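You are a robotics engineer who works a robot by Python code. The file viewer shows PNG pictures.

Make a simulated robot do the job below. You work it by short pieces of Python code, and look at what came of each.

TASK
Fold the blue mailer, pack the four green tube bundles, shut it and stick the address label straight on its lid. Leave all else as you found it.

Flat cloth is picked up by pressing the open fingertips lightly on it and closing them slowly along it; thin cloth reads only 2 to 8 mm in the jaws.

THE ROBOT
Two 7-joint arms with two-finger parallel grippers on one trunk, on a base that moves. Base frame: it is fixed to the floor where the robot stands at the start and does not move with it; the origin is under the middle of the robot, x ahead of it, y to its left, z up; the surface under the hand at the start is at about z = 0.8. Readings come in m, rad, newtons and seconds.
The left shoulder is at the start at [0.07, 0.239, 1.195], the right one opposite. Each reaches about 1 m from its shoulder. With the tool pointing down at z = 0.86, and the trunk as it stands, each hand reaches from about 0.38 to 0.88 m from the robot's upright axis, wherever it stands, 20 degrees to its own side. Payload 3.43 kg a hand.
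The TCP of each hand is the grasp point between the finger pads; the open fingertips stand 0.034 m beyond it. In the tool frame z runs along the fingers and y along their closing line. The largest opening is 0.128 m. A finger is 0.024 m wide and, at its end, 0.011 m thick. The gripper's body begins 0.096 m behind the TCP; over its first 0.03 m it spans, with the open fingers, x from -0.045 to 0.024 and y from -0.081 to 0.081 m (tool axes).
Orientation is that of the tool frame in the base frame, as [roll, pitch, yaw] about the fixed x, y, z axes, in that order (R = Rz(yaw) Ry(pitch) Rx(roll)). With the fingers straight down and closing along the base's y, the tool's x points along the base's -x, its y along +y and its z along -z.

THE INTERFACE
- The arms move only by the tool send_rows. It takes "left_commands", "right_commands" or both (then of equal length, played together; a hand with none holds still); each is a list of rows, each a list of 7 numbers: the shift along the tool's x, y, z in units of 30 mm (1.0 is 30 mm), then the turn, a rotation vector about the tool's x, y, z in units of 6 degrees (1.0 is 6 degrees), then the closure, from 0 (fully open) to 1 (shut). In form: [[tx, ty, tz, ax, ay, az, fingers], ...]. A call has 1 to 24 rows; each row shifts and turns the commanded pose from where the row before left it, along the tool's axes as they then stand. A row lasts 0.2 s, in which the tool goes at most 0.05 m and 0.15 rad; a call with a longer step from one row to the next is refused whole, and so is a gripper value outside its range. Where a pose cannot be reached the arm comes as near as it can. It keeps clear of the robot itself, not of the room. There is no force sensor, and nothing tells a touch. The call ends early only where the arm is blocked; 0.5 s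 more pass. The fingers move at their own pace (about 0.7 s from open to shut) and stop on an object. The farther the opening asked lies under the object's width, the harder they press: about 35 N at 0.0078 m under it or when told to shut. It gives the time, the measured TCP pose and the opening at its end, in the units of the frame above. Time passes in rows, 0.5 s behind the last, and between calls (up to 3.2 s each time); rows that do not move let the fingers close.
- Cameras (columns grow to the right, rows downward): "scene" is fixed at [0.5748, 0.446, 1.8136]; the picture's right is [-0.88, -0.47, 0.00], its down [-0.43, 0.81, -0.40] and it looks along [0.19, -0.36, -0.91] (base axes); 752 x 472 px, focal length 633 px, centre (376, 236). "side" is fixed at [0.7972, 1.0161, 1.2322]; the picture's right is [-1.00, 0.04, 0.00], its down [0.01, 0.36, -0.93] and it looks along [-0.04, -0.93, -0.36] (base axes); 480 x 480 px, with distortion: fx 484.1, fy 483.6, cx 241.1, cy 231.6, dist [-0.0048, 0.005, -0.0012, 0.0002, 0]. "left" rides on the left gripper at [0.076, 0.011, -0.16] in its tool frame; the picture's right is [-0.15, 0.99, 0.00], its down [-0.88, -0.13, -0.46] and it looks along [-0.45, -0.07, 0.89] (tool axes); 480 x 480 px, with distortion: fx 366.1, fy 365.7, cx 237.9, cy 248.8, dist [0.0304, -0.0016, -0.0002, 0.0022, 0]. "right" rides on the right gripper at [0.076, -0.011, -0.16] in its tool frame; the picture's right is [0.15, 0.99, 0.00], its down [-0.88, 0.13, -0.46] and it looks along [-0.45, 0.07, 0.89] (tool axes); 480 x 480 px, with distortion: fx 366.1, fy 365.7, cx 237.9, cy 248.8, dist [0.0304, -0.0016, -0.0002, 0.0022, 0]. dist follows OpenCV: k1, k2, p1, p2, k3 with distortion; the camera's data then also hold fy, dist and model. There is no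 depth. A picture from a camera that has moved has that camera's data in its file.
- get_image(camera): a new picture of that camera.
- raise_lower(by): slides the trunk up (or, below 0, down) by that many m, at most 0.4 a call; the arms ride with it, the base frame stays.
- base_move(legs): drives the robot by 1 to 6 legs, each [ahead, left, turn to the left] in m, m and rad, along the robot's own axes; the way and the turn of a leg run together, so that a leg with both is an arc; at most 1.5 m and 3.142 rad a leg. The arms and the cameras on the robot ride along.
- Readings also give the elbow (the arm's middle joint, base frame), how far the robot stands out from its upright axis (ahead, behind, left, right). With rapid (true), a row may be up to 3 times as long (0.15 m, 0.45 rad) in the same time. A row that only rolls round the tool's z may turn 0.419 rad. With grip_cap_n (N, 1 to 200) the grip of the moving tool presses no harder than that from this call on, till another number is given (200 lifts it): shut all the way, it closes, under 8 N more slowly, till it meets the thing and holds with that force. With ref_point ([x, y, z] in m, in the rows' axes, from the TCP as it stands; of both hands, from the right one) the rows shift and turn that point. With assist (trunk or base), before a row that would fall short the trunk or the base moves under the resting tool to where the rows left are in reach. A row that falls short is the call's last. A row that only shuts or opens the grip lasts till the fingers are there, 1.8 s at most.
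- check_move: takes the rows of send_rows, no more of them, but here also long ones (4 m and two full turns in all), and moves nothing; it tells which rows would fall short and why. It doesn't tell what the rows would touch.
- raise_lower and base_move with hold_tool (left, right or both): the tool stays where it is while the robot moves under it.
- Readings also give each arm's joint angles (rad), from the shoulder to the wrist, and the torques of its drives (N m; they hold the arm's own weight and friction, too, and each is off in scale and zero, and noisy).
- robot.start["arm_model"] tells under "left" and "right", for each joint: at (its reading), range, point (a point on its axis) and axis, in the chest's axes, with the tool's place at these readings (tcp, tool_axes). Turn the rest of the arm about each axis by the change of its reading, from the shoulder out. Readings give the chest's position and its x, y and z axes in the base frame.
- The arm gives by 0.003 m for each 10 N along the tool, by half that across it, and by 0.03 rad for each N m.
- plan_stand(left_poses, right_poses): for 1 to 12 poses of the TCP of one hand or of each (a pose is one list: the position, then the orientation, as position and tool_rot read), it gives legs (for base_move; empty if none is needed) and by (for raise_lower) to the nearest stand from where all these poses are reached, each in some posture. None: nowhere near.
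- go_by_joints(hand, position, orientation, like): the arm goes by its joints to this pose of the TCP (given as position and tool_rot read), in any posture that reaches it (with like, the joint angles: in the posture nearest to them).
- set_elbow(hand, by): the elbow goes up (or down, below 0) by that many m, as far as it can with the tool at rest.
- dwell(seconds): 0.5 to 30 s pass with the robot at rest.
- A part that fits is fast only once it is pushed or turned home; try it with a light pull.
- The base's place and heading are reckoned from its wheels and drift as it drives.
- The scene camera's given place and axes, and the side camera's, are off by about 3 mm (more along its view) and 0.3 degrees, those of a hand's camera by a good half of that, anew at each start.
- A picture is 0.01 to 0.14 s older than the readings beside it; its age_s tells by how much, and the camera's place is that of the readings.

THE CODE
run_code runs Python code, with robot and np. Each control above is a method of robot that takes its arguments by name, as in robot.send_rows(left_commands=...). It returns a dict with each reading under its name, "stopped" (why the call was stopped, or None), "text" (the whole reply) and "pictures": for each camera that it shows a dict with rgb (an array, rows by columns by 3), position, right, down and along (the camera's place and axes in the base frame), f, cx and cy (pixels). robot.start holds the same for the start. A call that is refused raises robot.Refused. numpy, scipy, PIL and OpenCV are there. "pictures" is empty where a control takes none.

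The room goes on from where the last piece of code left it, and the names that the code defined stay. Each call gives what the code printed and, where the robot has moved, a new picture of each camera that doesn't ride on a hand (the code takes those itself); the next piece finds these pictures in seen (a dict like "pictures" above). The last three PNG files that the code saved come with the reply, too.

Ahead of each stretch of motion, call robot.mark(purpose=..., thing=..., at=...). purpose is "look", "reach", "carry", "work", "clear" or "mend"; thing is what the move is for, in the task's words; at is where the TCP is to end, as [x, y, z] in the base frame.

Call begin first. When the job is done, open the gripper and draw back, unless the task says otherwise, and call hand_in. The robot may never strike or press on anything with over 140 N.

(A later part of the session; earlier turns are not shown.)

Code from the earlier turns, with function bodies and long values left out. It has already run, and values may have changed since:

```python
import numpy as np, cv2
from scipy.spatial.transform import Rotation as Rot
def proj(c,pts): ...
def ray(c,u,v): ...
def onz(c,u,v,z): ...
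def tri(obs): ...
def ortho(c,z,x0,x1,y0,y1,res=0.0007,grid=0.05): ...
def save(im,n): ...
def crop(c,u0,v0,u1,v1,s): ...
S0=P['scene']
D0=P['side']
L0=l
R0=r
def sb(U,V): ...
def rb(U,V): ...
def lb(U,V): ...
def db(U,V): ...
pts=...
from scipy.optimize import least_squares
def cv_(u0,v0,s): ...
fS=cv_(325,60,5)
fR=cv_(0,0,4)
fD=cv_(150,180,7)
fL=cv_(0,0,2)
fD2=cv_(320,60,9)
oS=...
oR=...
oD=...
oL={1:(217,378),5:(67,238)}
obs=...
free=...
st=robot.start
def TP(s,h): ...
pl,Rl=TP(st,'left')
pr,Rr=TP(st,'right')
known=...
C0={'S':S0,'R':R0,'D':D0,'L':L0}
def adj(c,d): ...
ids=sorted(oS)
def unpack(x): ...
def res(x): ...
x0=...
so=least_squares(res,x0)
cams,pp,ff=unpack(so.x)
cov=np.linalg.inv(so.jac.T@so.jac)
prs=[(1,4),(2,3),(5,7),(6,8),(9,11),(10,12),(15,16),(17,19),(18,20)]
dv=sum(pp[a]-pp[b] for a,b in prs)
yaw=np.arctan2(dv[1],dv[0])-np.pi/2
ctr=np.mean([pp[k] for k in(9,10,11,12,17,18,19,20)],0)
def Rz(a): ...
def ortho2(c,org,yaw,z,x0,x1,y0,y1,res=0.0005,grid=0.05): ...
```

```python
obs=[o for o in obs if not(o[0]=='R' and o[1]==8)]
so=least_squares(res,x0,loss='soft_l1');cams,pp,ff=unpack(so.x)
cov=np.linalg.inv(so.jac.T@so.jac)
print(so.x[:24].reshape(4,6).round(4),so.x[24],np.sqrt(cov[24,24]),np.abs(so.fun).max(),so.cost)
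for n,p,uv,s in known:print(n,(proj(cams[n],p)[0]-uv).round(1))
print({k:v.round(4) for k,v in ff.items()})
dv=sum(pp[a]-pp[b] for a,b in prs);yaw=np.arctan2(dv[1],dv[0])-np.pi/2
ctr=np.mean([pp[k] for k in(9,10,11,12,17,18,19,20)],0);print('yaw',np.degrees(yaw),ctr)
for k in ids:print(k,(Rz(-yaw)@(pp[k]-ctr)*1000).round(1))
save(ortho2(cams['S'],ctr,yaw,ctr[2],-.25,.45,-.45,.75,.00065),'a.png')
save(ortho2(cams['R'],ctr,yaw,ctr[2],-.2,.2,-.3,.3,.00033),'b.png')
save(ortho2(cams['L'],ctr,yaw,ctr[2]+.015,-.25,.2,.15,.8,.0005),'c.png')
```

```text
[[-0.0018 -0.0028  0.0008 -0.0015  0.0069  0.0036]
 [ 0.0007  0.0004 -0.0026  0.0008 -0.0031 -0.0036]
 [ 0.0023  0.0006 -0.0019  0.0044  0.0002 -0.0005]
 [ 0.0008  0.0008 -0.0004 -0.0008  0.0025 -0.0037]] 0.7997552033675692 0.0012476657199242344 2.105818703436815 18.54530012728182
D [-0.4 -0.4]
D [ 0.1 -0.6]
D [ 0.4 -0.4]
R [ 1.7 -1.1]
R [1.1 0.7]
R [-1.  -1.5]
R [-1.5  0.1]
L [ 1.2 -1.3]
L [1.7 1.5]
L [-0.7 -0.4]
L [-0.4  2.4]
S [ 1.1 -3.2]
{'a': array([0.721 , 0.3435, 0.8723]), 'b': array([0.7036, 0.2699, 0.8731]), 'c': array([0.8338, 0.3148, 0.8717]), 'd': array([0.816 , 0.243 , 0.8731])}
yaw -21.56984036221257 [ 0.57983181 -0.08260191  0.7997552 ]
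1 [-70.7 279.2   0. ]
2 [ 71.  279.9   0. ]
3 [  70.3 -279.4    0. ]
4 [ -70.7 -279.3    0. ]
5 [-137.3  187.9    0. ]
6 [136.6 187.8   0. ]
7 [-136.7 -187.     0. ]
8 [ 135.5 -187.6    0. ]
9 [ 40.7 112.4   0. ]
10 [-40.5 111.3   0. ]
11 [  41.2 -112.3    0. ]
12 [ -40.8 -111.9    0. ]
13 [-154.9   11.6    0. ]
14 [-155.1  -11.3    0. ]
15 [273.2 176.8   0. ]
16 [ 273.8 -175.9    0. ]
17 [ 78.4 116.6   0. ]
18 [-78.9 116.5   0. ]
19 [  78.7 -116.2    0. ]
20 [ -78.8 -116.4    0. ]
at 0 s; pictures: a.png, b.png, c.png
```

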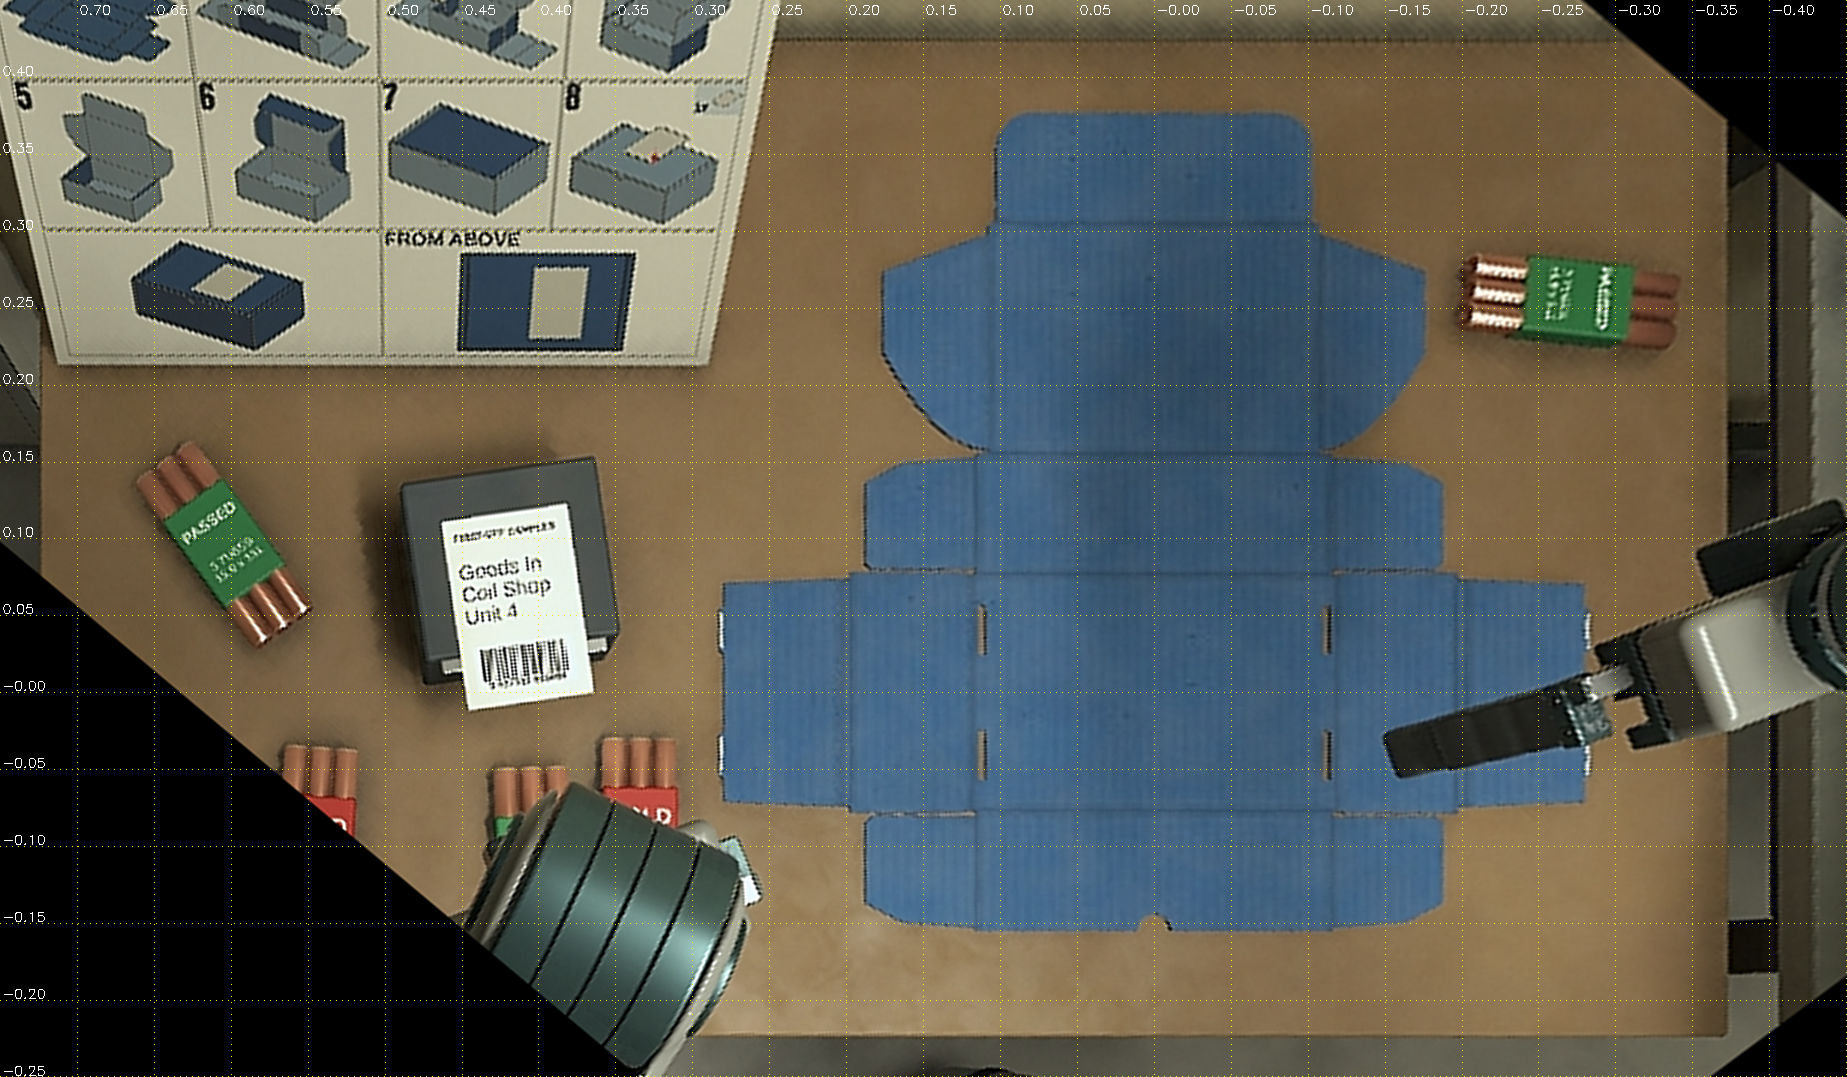

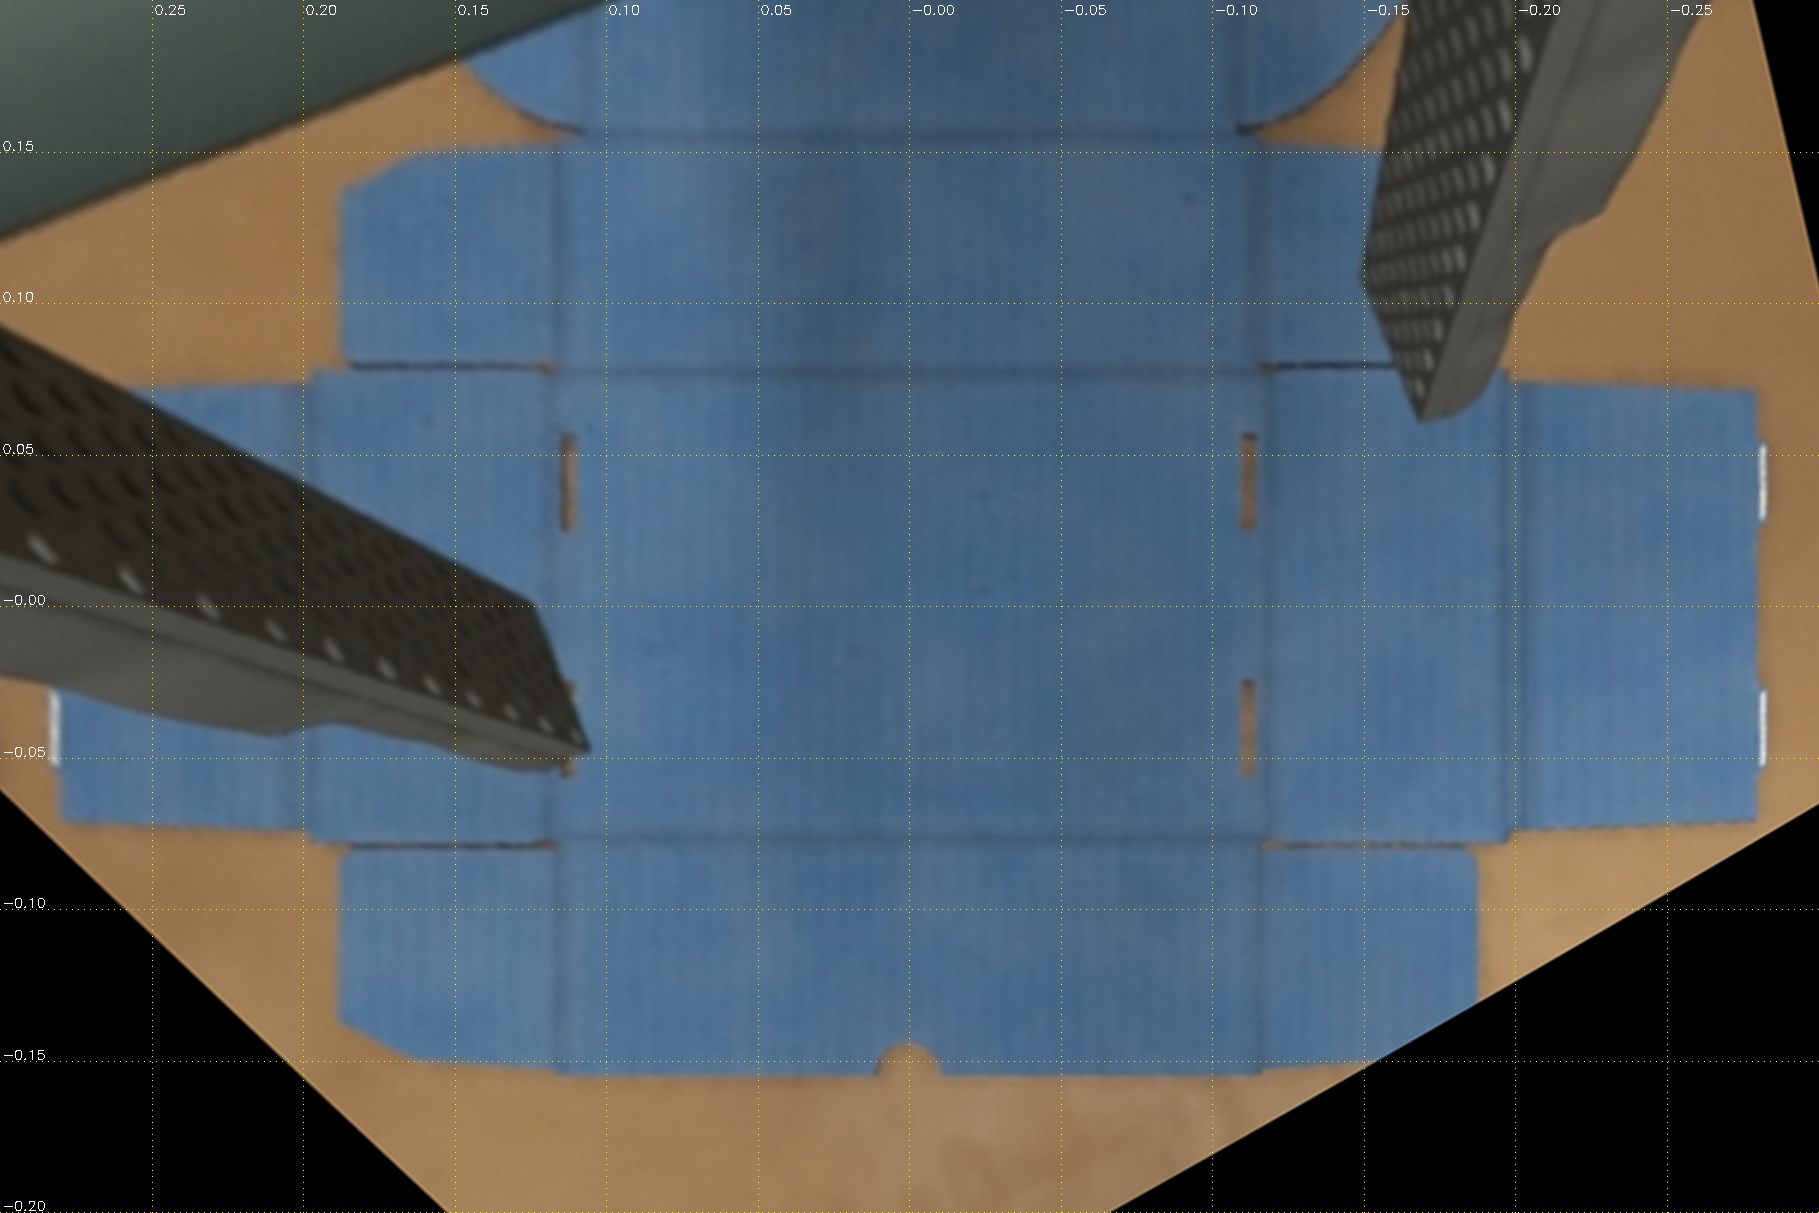

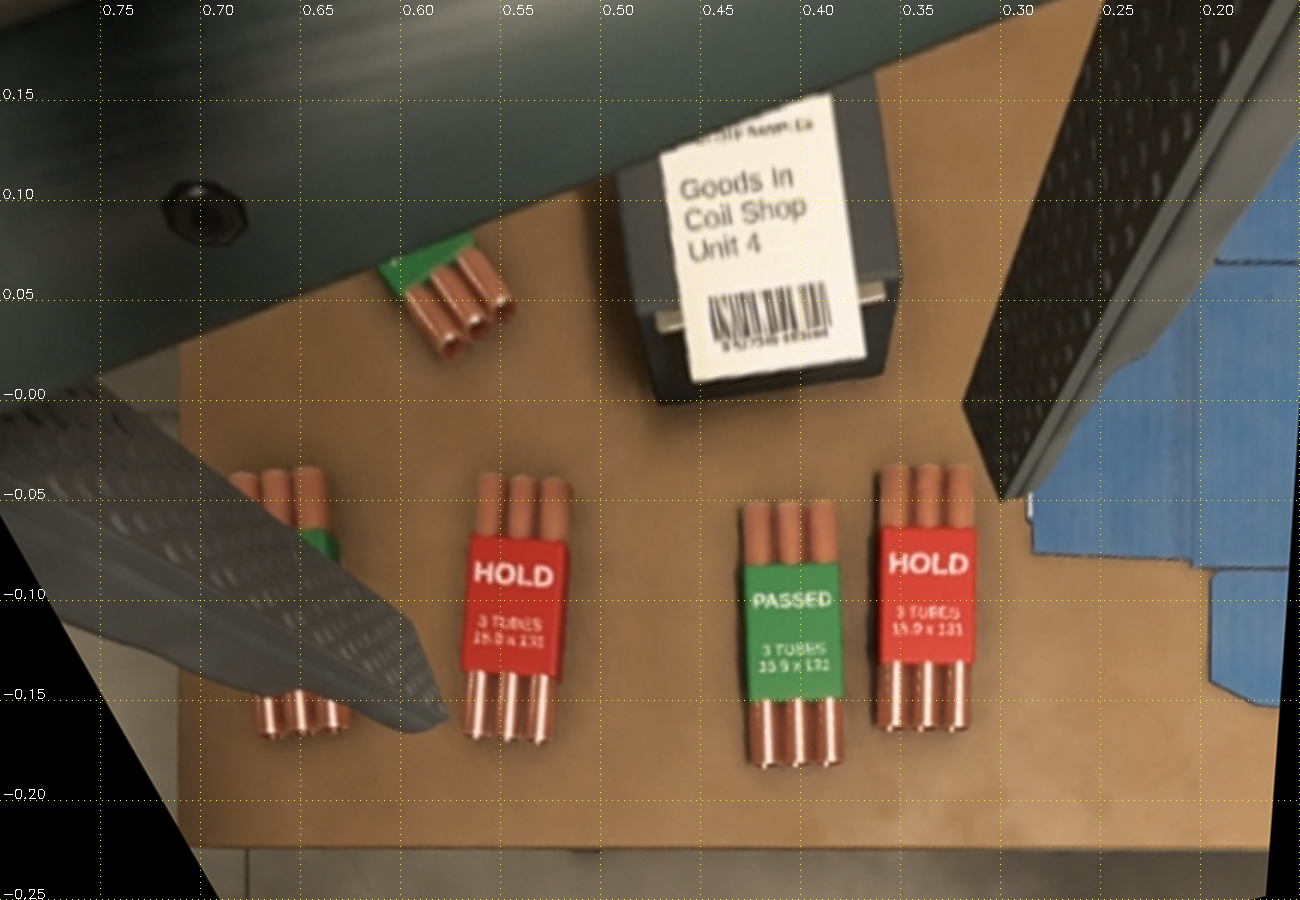

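```python
lib=r'''
from scipy.spatial.transform import Slerp
from scipy.interpolate import PchipInterpolator
A=lambda *a:np.array(a,float)
def unit(v): v=np.array(v,float);return v/np.linalg.norm(v)
def Rax(ax,deg): return Rot.from_rotvec(unit(ax)*np.radians(deg)).as_matrix()
EX,EY,EZ=np.eye(3)
def ori(cam_az,lean_az=0,lean=0):
    # tool down, camera side (tool x) toward azimuth cam_az, then the hand leaned toward lean_az (box frame)
    a=np.radians(cam_az);x=A(np.cos(a),np.sin(a),0);z=-EZ;M=np.stack([x,np.cross(z,x),z],1)
    b=np.radians(lean_az)
    return Rax(np.cross(EZ,A(np.cos(b),np.sin(b),0)),lean)@M
def b2w(p,R=None):
    Q=Rz(B['yaw']);q=B['o']+Q@np.array(p,float)
    return q if R is None else (q,Q@R)
def w2b(p,R=None):
    Q=Rz(-B['yaw']);q=Q@(np.array(p,float)-B['o'])
    return q if R is None else (q,Q@R)
def at(pt,R,off,w):
    # pose that puts the tool point off at pt
    return (np.array(pt,float)-R@np.array(off,float),R,w)
def tip(pt,R,w=0.,s=0): return at(pt,R,[0,s*w/2,.034],w)
def fk(h,q):
    m=robot.start['arm_model'][h];T=np.eye(4);pts=[];axs=[]
    for i in range(7):
        a=A(*m['axis'][i]);p=A(*m['point'][i]);pts.append(T[:3,:3]@p+T[:3,3]);axs.append(T[:3,:3]@a)
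        Q=Rot.from_rotvec(unit(a)*(q[i]-m['at'][i])).as_matrix();E=np.eye(4);E[:3,:3]=Q;E[:3,3]=p-Q@p;T=T@E
    return T[:3,:3]@A(*m['tcp'])+T[:3,3],T[:3,:3]@np.array(m['tool_axes']).T,np.array(pts),np.array(axs)
def ik(h,p,R,q0,chest):
    # p,R world; chest=(pos,axes matrix)
    cp,cR=chest;p=cR.T@(p-cp);R=cR.T@R;rg=np.array(robot.start['arm_model'][h]['range']);q0=np.clip(q0,rg[:,0]+.03,rg[:,1]-.03)
    def f(q):
        a,b,_,_=fk(h,q);return np.r_[(a-p)*100,Rot.from_matrix(b@R.T).as_rotvec()*20,(q-q0)*.03]
    s=least_squares(f,q0,bounds=(rg[:,0]+.02,rg[:,1]-.02));return s.x,np.linalg.norm(s.fun[:6])
def chest(): return A(*last['chest position']),np.array(last['chest axes']).T
def cur(h):
    p,R=w2b(*cmd[h][:2]);return (p,R,cmd[h][2])
def meas(h): return w2b(*TP(last,h))
def mtip(h,s=0):
    p,R=meas(h);return p+R@A(0,s*last[h+'_grip_width']/2,.034)
def interp(a,b,t):
    d=Rot.from_matrix(a[1].T@b[1]).as_rotvec()
    return (a[0]+(b[0]-a[0])*t,a[1]@Rot.from_rotvec(d*t).as_matrix(),a[2]+(b[2]-a[2])*t)
def line(a,b,n): return [interp(a,b,(i+1)/n) for i in range(n)]
def dist(a,b,v=.04,w=.13): return max(np.linalg.norm(a[0]-b[0])/v,Rot.from_matrix(a[1].T@b[1]).magnitude()/w,1e-3)
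def flow(ws,v=.04,w=.13,n=None,ease=True):
    # smooth path through poses ws (ws[0] is the start)
    ts=np.r_[0,np.cumsum([dist(ws[i],ws[i+1],v,w) for i in range(len(ws)-1)])]
    Pp=PchipInterpolator(ts,np.array([x[0] for x in ws]));sl=Slerp(ts,Rot.from_matrix([x[1] for x in ws]));g=[x[2] for x in ws]
    m=n or int(np.ceil(ts[-1]))+(1 if ease else 0)
    while True:
        wt=np.ones(m)
        if ease and m>3: wt[0]=.6;wt[-1]=.45
        tt=np.minimum(np.cumsum(wt)/wt.sum()*ts[-1],ts[-1])
        out=[(Pp(t),sl(t).as_matrix(),float(np.interp(t,ts,g))) for t in tt]
        if max(dist(a,b,.049,.147) for a,b in zip([ws[0]]+out,out))<=1 or n: return out
        m+=1
def rows(h,path):
    p,R,_=cur(h);o=[]
    for q,Q,w in path:
        o.append([*(R.T@(q-p)/.03),*(np.degrees(Rot.from_matrix(R.T@Q).as_rotvec())/6),float(np.clip(1-w/.128,0,1))]);p,R=q,Q
    return [[float(x) for x in r] for r in o]
def pad(L,R):
    n=max(len(L or []),len(R or []))
    return (L+[L[-1]]*(n-len(L)) if L else None),(R+[R[-1]]*(n-len(R)) if R else None)
def check(L=None,R=None):
    L,R=pad(L,R);kw={}
    for h,pa in(('left',L),('right',R)):
        if pa:
            if len(pa)>24: pa=[pa[int(i)] for i in np.round(np.linspace(0,len(pa)-1,24))]
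            kw[h+'_commands']=rows(h,pa)
    t=robot.check_move(**kw)['text'];print(t[:900]);return t
def report():
    for h in('left','right'):
        p,R=meas(h);c=cur(h)
        print(h,'tcp',(p*1000).round(1),'err',((p-c[0])*1000).round(1),'rot',np.degrees(Rot.from_matrix(R@c[1].T).as_rotvec()).round(1),'w',last[h+'_grip_width'],'q',np.round(last[h+'_joint angles'],2),'tq',last[h+'_joint torques'])
def go(L=None,R=None,quiet=False,**k):
    global last
    L,R=pad(L,R);n=len(L or R);nch=-(-n//24);sz=-(-n//nch)
    for i in range(0,n,sz):
        kw=dict(k)
        for h,pa in(('left',L),('right',R)):
            if pa: kw[h+'_commands']=rows(h,pa[i:i+sz])
        last=robot.send_rows(**kw);hist.append(last['text'])
        for h,pa in(('left',L),('right',R)):
            if pa: e=pa[i:i+sz][-1];cmd[h]=(*b2w(e[0],e[1]),e[2])
        if last['stopped']:
            print('STOPPED',last['stopped'],last['text']);report();raise RuntimeError('stopped')
    if not quiet: report()
def sync(h,w=None): cmd[h]=(*TP(last,h),cmd[h][2] if w is None else w)
def mark(purpose,thing,pose): robot.mark(purpose=purpose,thing=thing,at=[float(x) for x in b2w(pose[0])])
# ---- box model: box frame, z=0 is the table
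TH=.002
def Tf(ax,pt,deg):
    E=np.eye(4);Q=Rax(ax,deg);E[:3,:3]=Q;pt=A(pt[0],pt[1],TH/2);E[:3,3]=pt-Q@pt;return E
def panels(a):
    g=lambda k:a.get(k,0.);I=np.eye(4);o={}
    def put(n,T,poly): o[n]=np.array([(T@A(x,y,TH/2,1))[:3] for x,y in poly])
    put('base',I,[(-.0767,-.1185),(.0767,-.1185),(.0767,.1185),(-.0767,.1185)])
    F=Tf(EY,(-.0767,0),g('F'));put('F',F,[(-.0767,-.116),(-.155,-.116),(-.155,.116),(-.0767,.116)])
    K=Tf(-EY,(.0767,0),g('K'));put('K',K,[(.0767,-.1147),(.1555,-.1147),(.1555,.1147),(.0767,.1147)])
    Ld=K@Tf(-EY,(.1555,0),g('lid'));put('lid',Ld,[(.1555,-.1085),(.305,-.1085),(.305,.1085),(.1555,.1085)])
    put('tuck',Ld@Tf(-EY,(.305,0),g('tuck')),[(.305,-.102),(.358,-.102),(.371,-.096),(.376,-.083),(.376,.083),(.371,.096),(.358,.102),(.305,.102)])
    for s,n in((1,'L'),(-1,'R')):
        M=lambda P:[(x,s*y) for x,y in P]
        put('eF'+n,F@Tf(s*EX,(0,s*.116),g('eF'+n)),M([(-.080,.116),(-.080,.184),(-.083,.1875),(-.137,.1875),(-.1495,.164),(-.153,.116)]))
        put('eK'+n,K@Tf(s*EX,(0,s*.1147),g('eK'+n)),M([(.080,.1147),(.080,.184),(.083,.1875),(.137,.1875),(.1495,.164),(.153,.1147)]))
        put('d'+n,Ld@Tf(s*EX,(0,s*.1085),g('d'+n)),M([(.157,.1085),(.160,.124),(.172,.141),(.195,.161),(.221,.1765),(.2735,.1765),(.297,.1085)]))
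        O=Tf(s*EX,(0,s*.1185),g('O'+n));put('O'+n,O,M([(-.078,.1185),(-.078,.197),(.078,.197),(.078,.1185)]))
        G=O@Tf(s*EX,(0,s*.197),g('I'+n)/2);J=G@Tf(s*EX,(0,s*.203),g('I'+n)/2)
        put('I'+n,J,M([(-.074,.203),(-.0707,.2795),(.0707,.2795),(.074,.203)]))
    return o
def hboxes(w):
    o=[]
    for s in(-1,1):
        o+=[((-.012,.012),sorted((s*w/2,s*(w/2+.011))),(0,.034)),((-.015,.015),sorted((s*w/2,s*(w/2+.017))),(-.096,0))]
    return o+[((-.045,.024),(-.081,.081),(-.126,-.096)),((-.045,.03),(-.06,.06),(-.16,-.126)),((-.05,.05),(-.055,.055),(-.29,-.16)),((.04,.11),(-.035,.035),(-.2,-.148))]
def boxdist(pose,pts,sel=None):
    q=(pts-pose[0])@pose[1];ds=[]
    for b in hboxes(pose[2]):
        b=np.array(b);d=np.maximum(b[:,0]-q,q-b[:,1]);ds.append((np.linalg.norm(np.maximum(d,0),axis=1)+np.minimum(d.max(1),0)).min())
    return np.array(ds)
def hpts(pose,n=6):
    o=[]
    for b in hboxes(pose[2]):
        o.append(np.stack(np.meshgrid(*[np.linspace(*x,n) for x in b]),-1).reshape(-1,3))
    return np.concatenate(o)@pose[1].T+pose[0]
def ppts(poly,n=14):
    c=poly.mean(0);e=np.concatenate([np.linspace(poly[i-1],poly[i],2*n) for i in range(len(poly))])
    return np.concatenate([c+(e-c)*t for t in np.linspace(0,1,n)])
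HN=['tip-','fin-','tip+','fin+','body','body2','wrist','cam']
def clear(pose,a,other=None,lim=.012,skip=()):
    o={}
    for n,poly in panels(a).items():
        if n in skip: continue
        d=boxdist(pose,ppts(poly))
        if d.min()<lim:o[n]=(HN[d.argmin()],round(d.min()*1000,1))
    if other is not None:
        d=boxdist(pose,hpts(other));o['hand']=(HN[d.argmin()],round(d.min()*1000))
    o['zmin']=round(hpts(pose)[:,2].min()*1000,1)
    return o
def fixcam(n,c):
    if n in('scene','side'):
        c=dict(c);c.update({k:CAL[n][k] for k in('position','right','down','along')});return c
    p,R=None,None;d=CAL[n];c=dict(c);M=np.stack([c['right'],c['down'],c['along']],1)
    c['position']=c['position']+M@d[:3];M=M@Rot.from_rotvec(d[3:]).as_matrix();c['right'],c['down'],c['along']=M.T;return c
def pic(n): return fixcam(n,robot.get_image(camera=n)['pictures'][n])
def draw(c,a=None,s=2,box=None,hands=False,extra=None):
    h,w=c['rgb'].shape[:2];u0,v0,u1,v1=box or(0,0,w,h);im=np.ascontiguousarray(crop(c,u0,v0,u1,v1,s))
    def ln(p,q,col):
        P=np.array([b2w(x) for x in np.linspace(p,q,8)]);d=P-c['position'];z=d@c['along']
        ok=(z>.02)&(z>.55*np.linalg.norm(d,axis=1))
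        if ok.sum()>1: cv2.polylines(im,[np.round(((proj(c,P[ok])+.5-[u0,v0])*s-.5)*8).astype(np.int32)],False,col,1,cv2.LINE_AA,3)
    if a is not None:
        for n,poly in panels(a).items():
            for i in range(len(poly)):ln(poly[i-1],poly[i],(255,255,0))
    for poly in(extra or []):
        for i in range(len(poly)):ln(poly[i-1],poly[i],(255,0,255))
    if hands:
        for hn in('left','right'):
            p,R=meas(hn)
            for b in hboxes(last[hn+'_grip_width']):
                V=np.stack(np.meshgrid(*b,indexing='ij'),-1).reshape(-1,3)@R.T+p
                for i in range(8):
                    for k in(1,2,4):
                        if i&k:ln(V[i],V[i^k],(255,80,80))
    return im
def pb(c,U,V,z=0.,s=1,u0=0,v0=0): return w2b(onz(c,u0+U/s-.5,v0+V/s-.5,B['o'][2]+z))
def top(c,z,x0,x1,y0,y1,res=.0005,grid=.05): return ortho2(c,B['o'],B['yaw'],B['o'][2]+z,x0,x1,y0,y1,res,grid)
'''
open('lib.py','w').write(lib);exec(lib)
B={'o':np.r_[ctr[:2],.799],'yaw':yaw};B0=dict(B)
last=robot.start;hist=[]
cmd={h:(*TP(last,h),.128) for h in('left','right')}
CAL={'scene':cams['S'],'side':cams['D']}
for n,k,i in(('right','R',1),('left','L',3)):
    c=C0[k];M=np.stack([c['right'],c['down'],c['along']],1);d=so.x[6*i:6*i+6];CAL[n]=np.r_[M.T@d[:3],M.T@d[3:]]
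save(draw(cams['S'],{},2.5,hands=True),'a.png');save(draw(cams['D'],{},3,hands=True),'b.png')
ch=(b2w([-.535,0,1.195-.799]),Rz(yaw))
tests=[('left',tip([.0,.07,0],ori(0,110,30))),('left',tip([.0,.07,0],ori(180,110,30))),('right',tip([-.155,-.04,0],ori(90),.128,1)),('right',tip([.11,-.1875,0],ori(0),.1,1)),('right',tip([.11,-.1875,0],ori(180),.1,1)),('right',tip([.03,-.115,.03],ori(0,180,35))),('right',tip([0,-.28,0],ori(180),.1,-1)),('right',tip([.255,-.27,0],ori(90))),('left',tip([.09,.6,0],ori(215))),('left',tip([-.1,.65,0],ori(180))),('left',tip([0.01,.41,.073],ori(-90,180,75)))]
for h,p in tests:
    q,e=ik(h,*b2w(p[0],p[1]),A(*last[h+'_joint angles']),ch)
    if e>.05:
        q0=A(*last[h+'_joint angles']);q0[6]=0;q,e=ik(h,*b2w(p[0],p[1]),q0,ch)
    print(h,p[0].round(3),q.round(2),round(e,3),'elbow',fk(h,q)[2][3].round(2))
```

```text
left [-0.006  0.086  0.029] [ 0.77  0.67 -0.99  2.06 -2.06  1.33  1.14] 0.0 elbow [ 0.32  0.48 -0.24]
left [-0.006  0.086  0.029] [ 0.87  0.71 -1.14  2.06 -2.03  1.23 -1.95] 0.0 elbow [ 0.34  0.5  -0.21]
right [-0.219 -0.04   0.034] [ 0.98  0.33 -1.45  2.41 -2.02  1.92  0.4 ] 0.0 elbow [ 0.41 -0.35 -0.23]
right [ 0.11  -0.138  0.034] [ 1.34  0.48 -1.55  1.52 -1.77  1.48  1.05] 0.0 elbow [ 0.45 -0.41 -0.09]
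right [ 0.11  -0.238  0.034] [ 1.38  0.67 -1.62  1.56 -1.71  1.41 -2.23] 0.0 elbow [ 0.42 -0.48 -0.07]
right [ 0.01  -0.115  0.058] [ 0.97  0.57 -1.33  2.26 -2.65  1.75  1.44] 0.0 elbow [ 0.38 -0.45 -0.21]
right [ 0.    -0.23   0.034] [ 1.35  0.8  -1.64  1.96 -1.79  1.43 -1.96] 0.0 elbow [ 0.38 -0.52 -0.07]
right [ 0.255 -0.27   0.034] [ 1.4   0.37 -1.59  0.75 -1.62  1.4  -1.18] 0.0 elbow [ 0.47 -0.36 -0.07]
left [0.09  0.6   0.034] [ 1.17  1.05 -1.26  1.16 -1.73  1.46 -2.45] 0.0 elbow [ 0.29  0.6  -0.08]
left [-0.1    0.65   0.034] [ 2.03  1.5  -2.43  1.67 -1.58  1.18 -2.98] 0.115 elbow [0.12 0.66 0.  ]
left [-0.023  0.41   0.082] [-0.1  -0.04  0.63  2.31 -2.42  1.07 -2.12] 0.0 elbow [ 0.05  0.24 -0.43]
at 0 s; pictures: a.png, b.png
```

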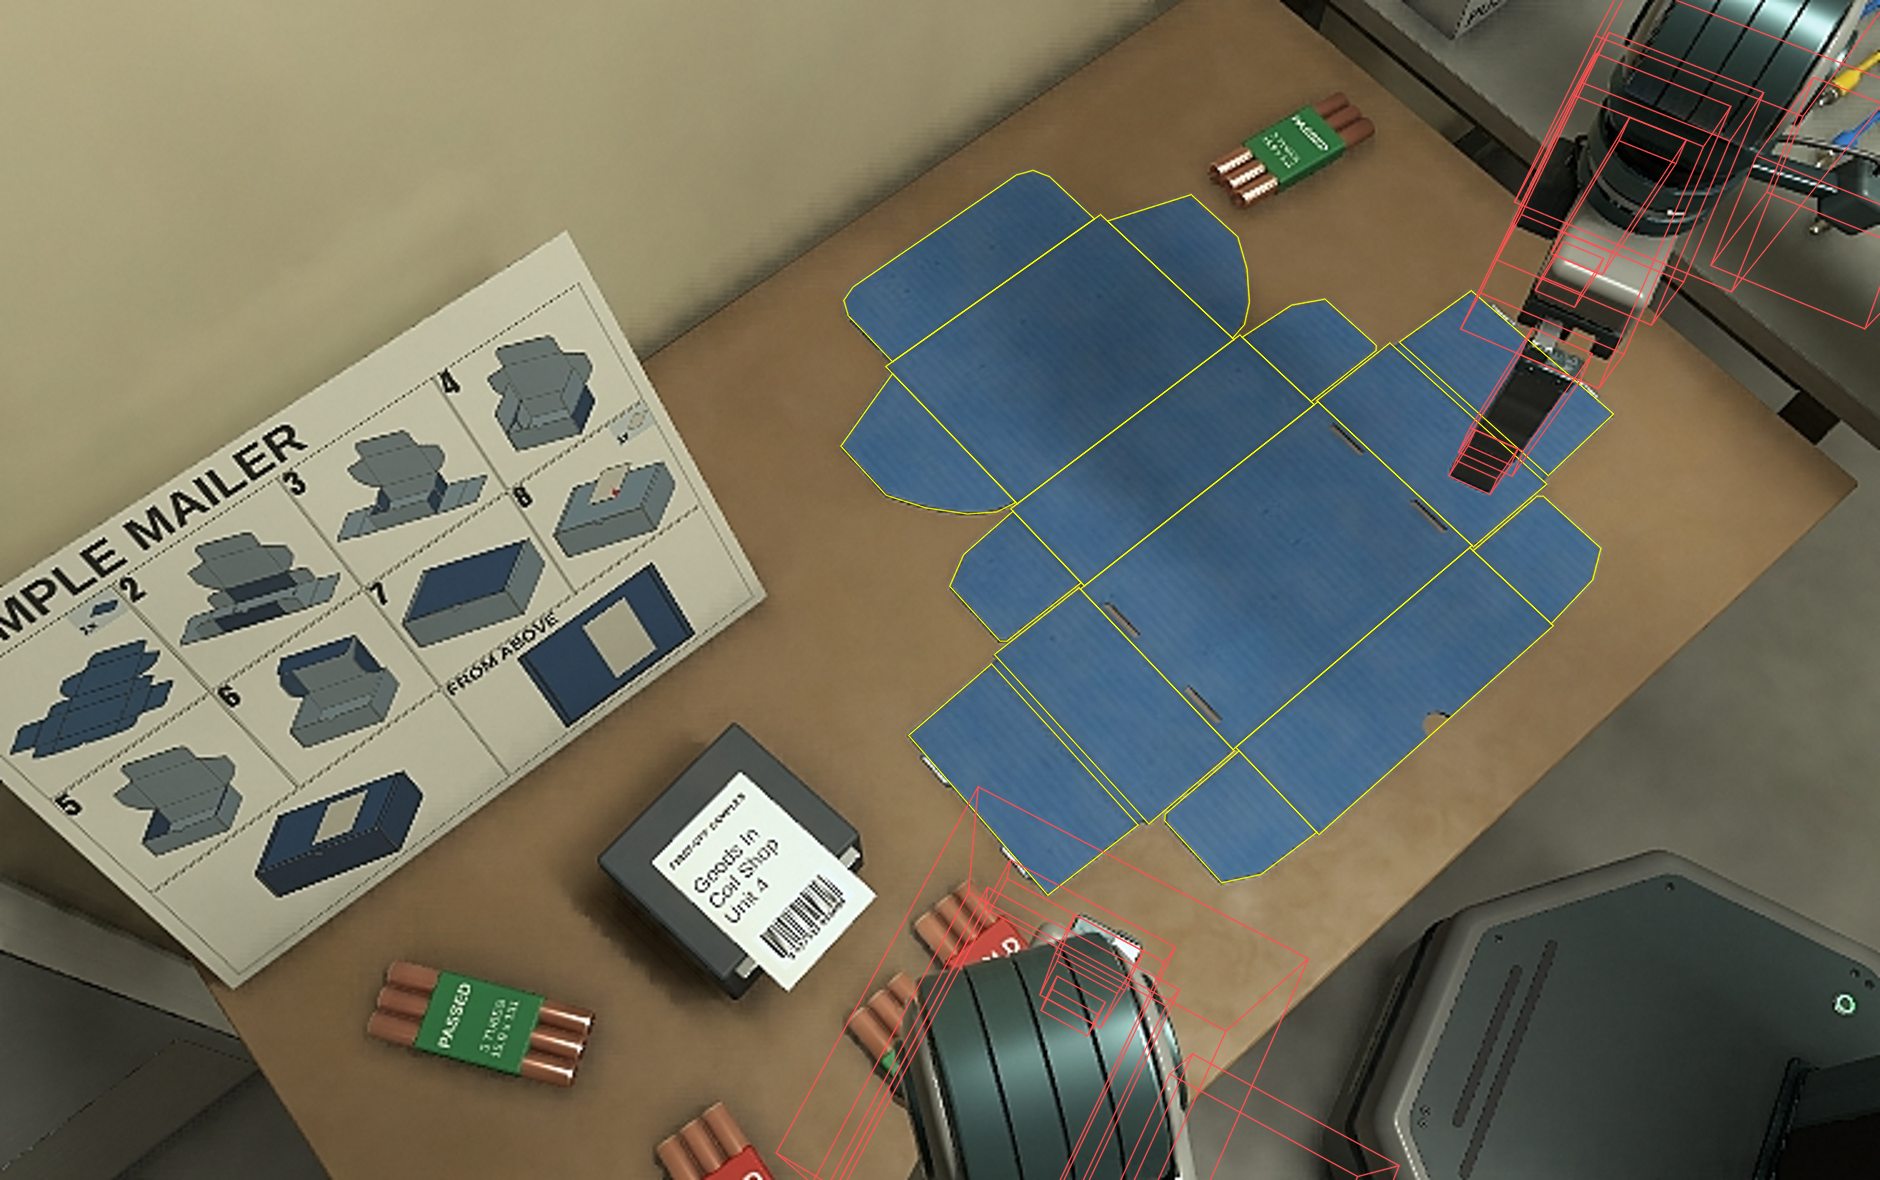

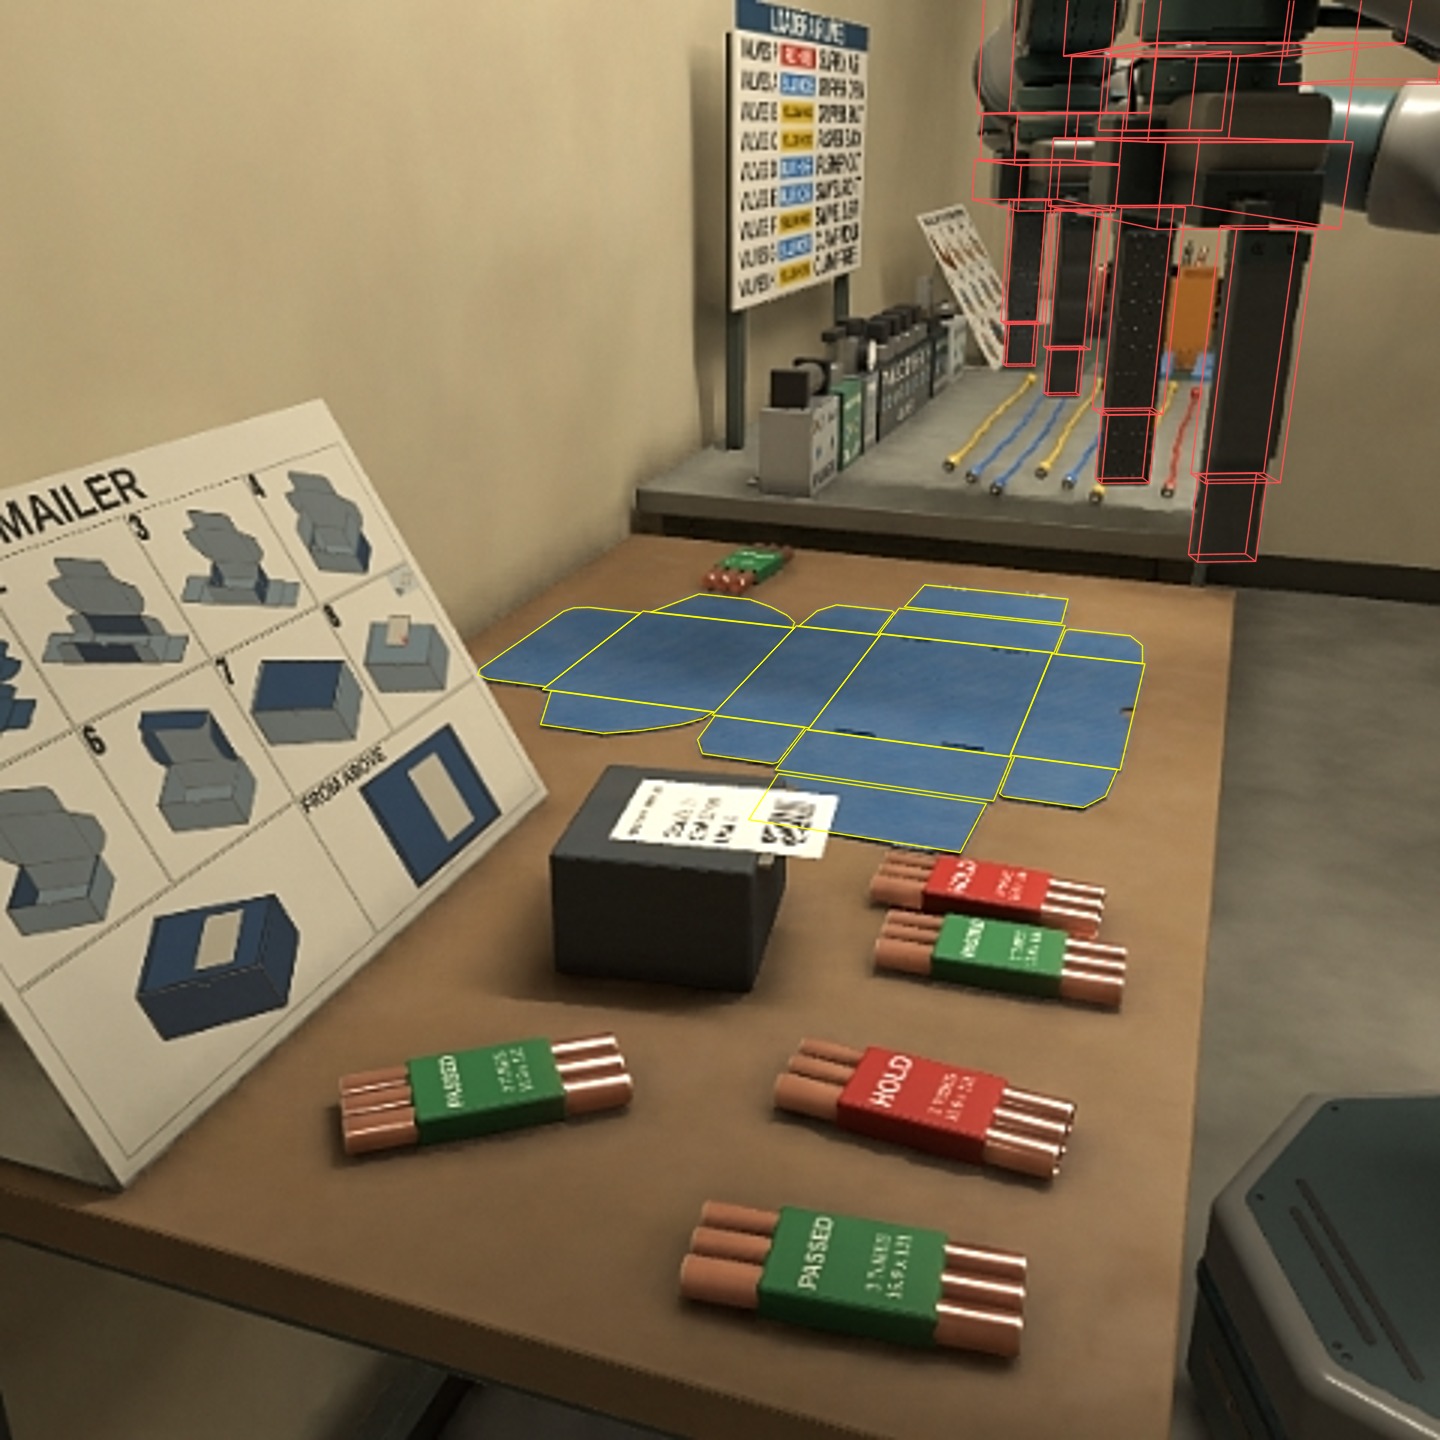

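```python
tgt=b2w([-.565,0,0])[:2];x,y,th=last['robot x, y, heading'];dth=yaw-th
d=Rz(-th)[:2,:2]@(tgt-[x,y]);V=np.array([[np.sin(dth),-(1-np.cos(dth))],[1-np.cos(dth),np.sin(dth)]])/dth
leg=np.linalg.solve(V,d);print(tgt,leg,dth)
robot.mark(purpose='reach',thing='blue mailer',at=[float(v) for v in b2w([0,.06,.03])])
last=robot.base_move(legs=[[float(leg[0]),float(leg[1]),float(dth)]]);print(last['text'])
sync('left');sync('right');report()
R1=pic('right');L1=pic('left')
save(draw(R1,{},3),'a.png');save(draw(L1,{},3),'b.png')
```

```text
[0.05439868 0.12511192] [0.03355233 0.1314099 ] -0.3734647334501756
t: 2.0
left_position: [0.7278, 0.2604, 1.0977]
left_tool_rot: [-3.141, -0.004, 2.763]
left_grip_width: 0.1278
left_joint angles: [1.539, 0.984, -1.127, 1.789, -1.494, 1.979, -2.325]
left_joint torques: [15.99, 0.08, 12.76, -1.48, 0.53, 0.22, -0.01]
left_elbow: [0.5776, 0.5347, 1.2022]
right_position: [0.4801, -0.1877, 1.0772]
right_tool_rot: [-3.139, -0.003, 2.761]
right_grip_width: 0.128
right_joint angles: [1.71, 0.599, -1.398, 2.044, -1.354, 1.74, -1.669]
right_joint torques: [24.58, -1.2, 8.76, -1.03, -0.3, 0.09, 0.04]
right_elbow: [0.2955, -0.4678, 1.2537]
trunk travel left (down, up): [-0.675, 0.265]
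robot x, y, heading: [0.0562, 0.1155, -0.387]
stands out: [0.63, 0.299, 0.665, 0.525]
chest position: [0.0613, 0.1188, 1.1942]
chest axes: [[0.9286, -0.3712, -0.0044], [0.3712, 0.9286, -0.0012], [0.0045, -0.0005, 1.0]]
left tcp [ 11.5 373.4 298.7] err [0. 0. 0.] rot [0. 0. 0.] w 0.1278 q [ 1.54  0.98 -1.13  1.79 -1.49  1.98 -2.33] tq [15.99, 0.08, 12.76, -1.48, 0.53, 0.22, -0.01]
right tcp [ -54.1 -134.4  278.2] err [0. 0. 0.] rot [0. 0. 0.] w 0.128 q [ 1.71  0.6  -1.4   2.04 -1.35  1.74 -1.67] tq [24.58, -1.2, 8.76, -1.03, -0.3, 0.09, 0.04]
at 2 s; pictures: scene, side, a.png, b.png
```

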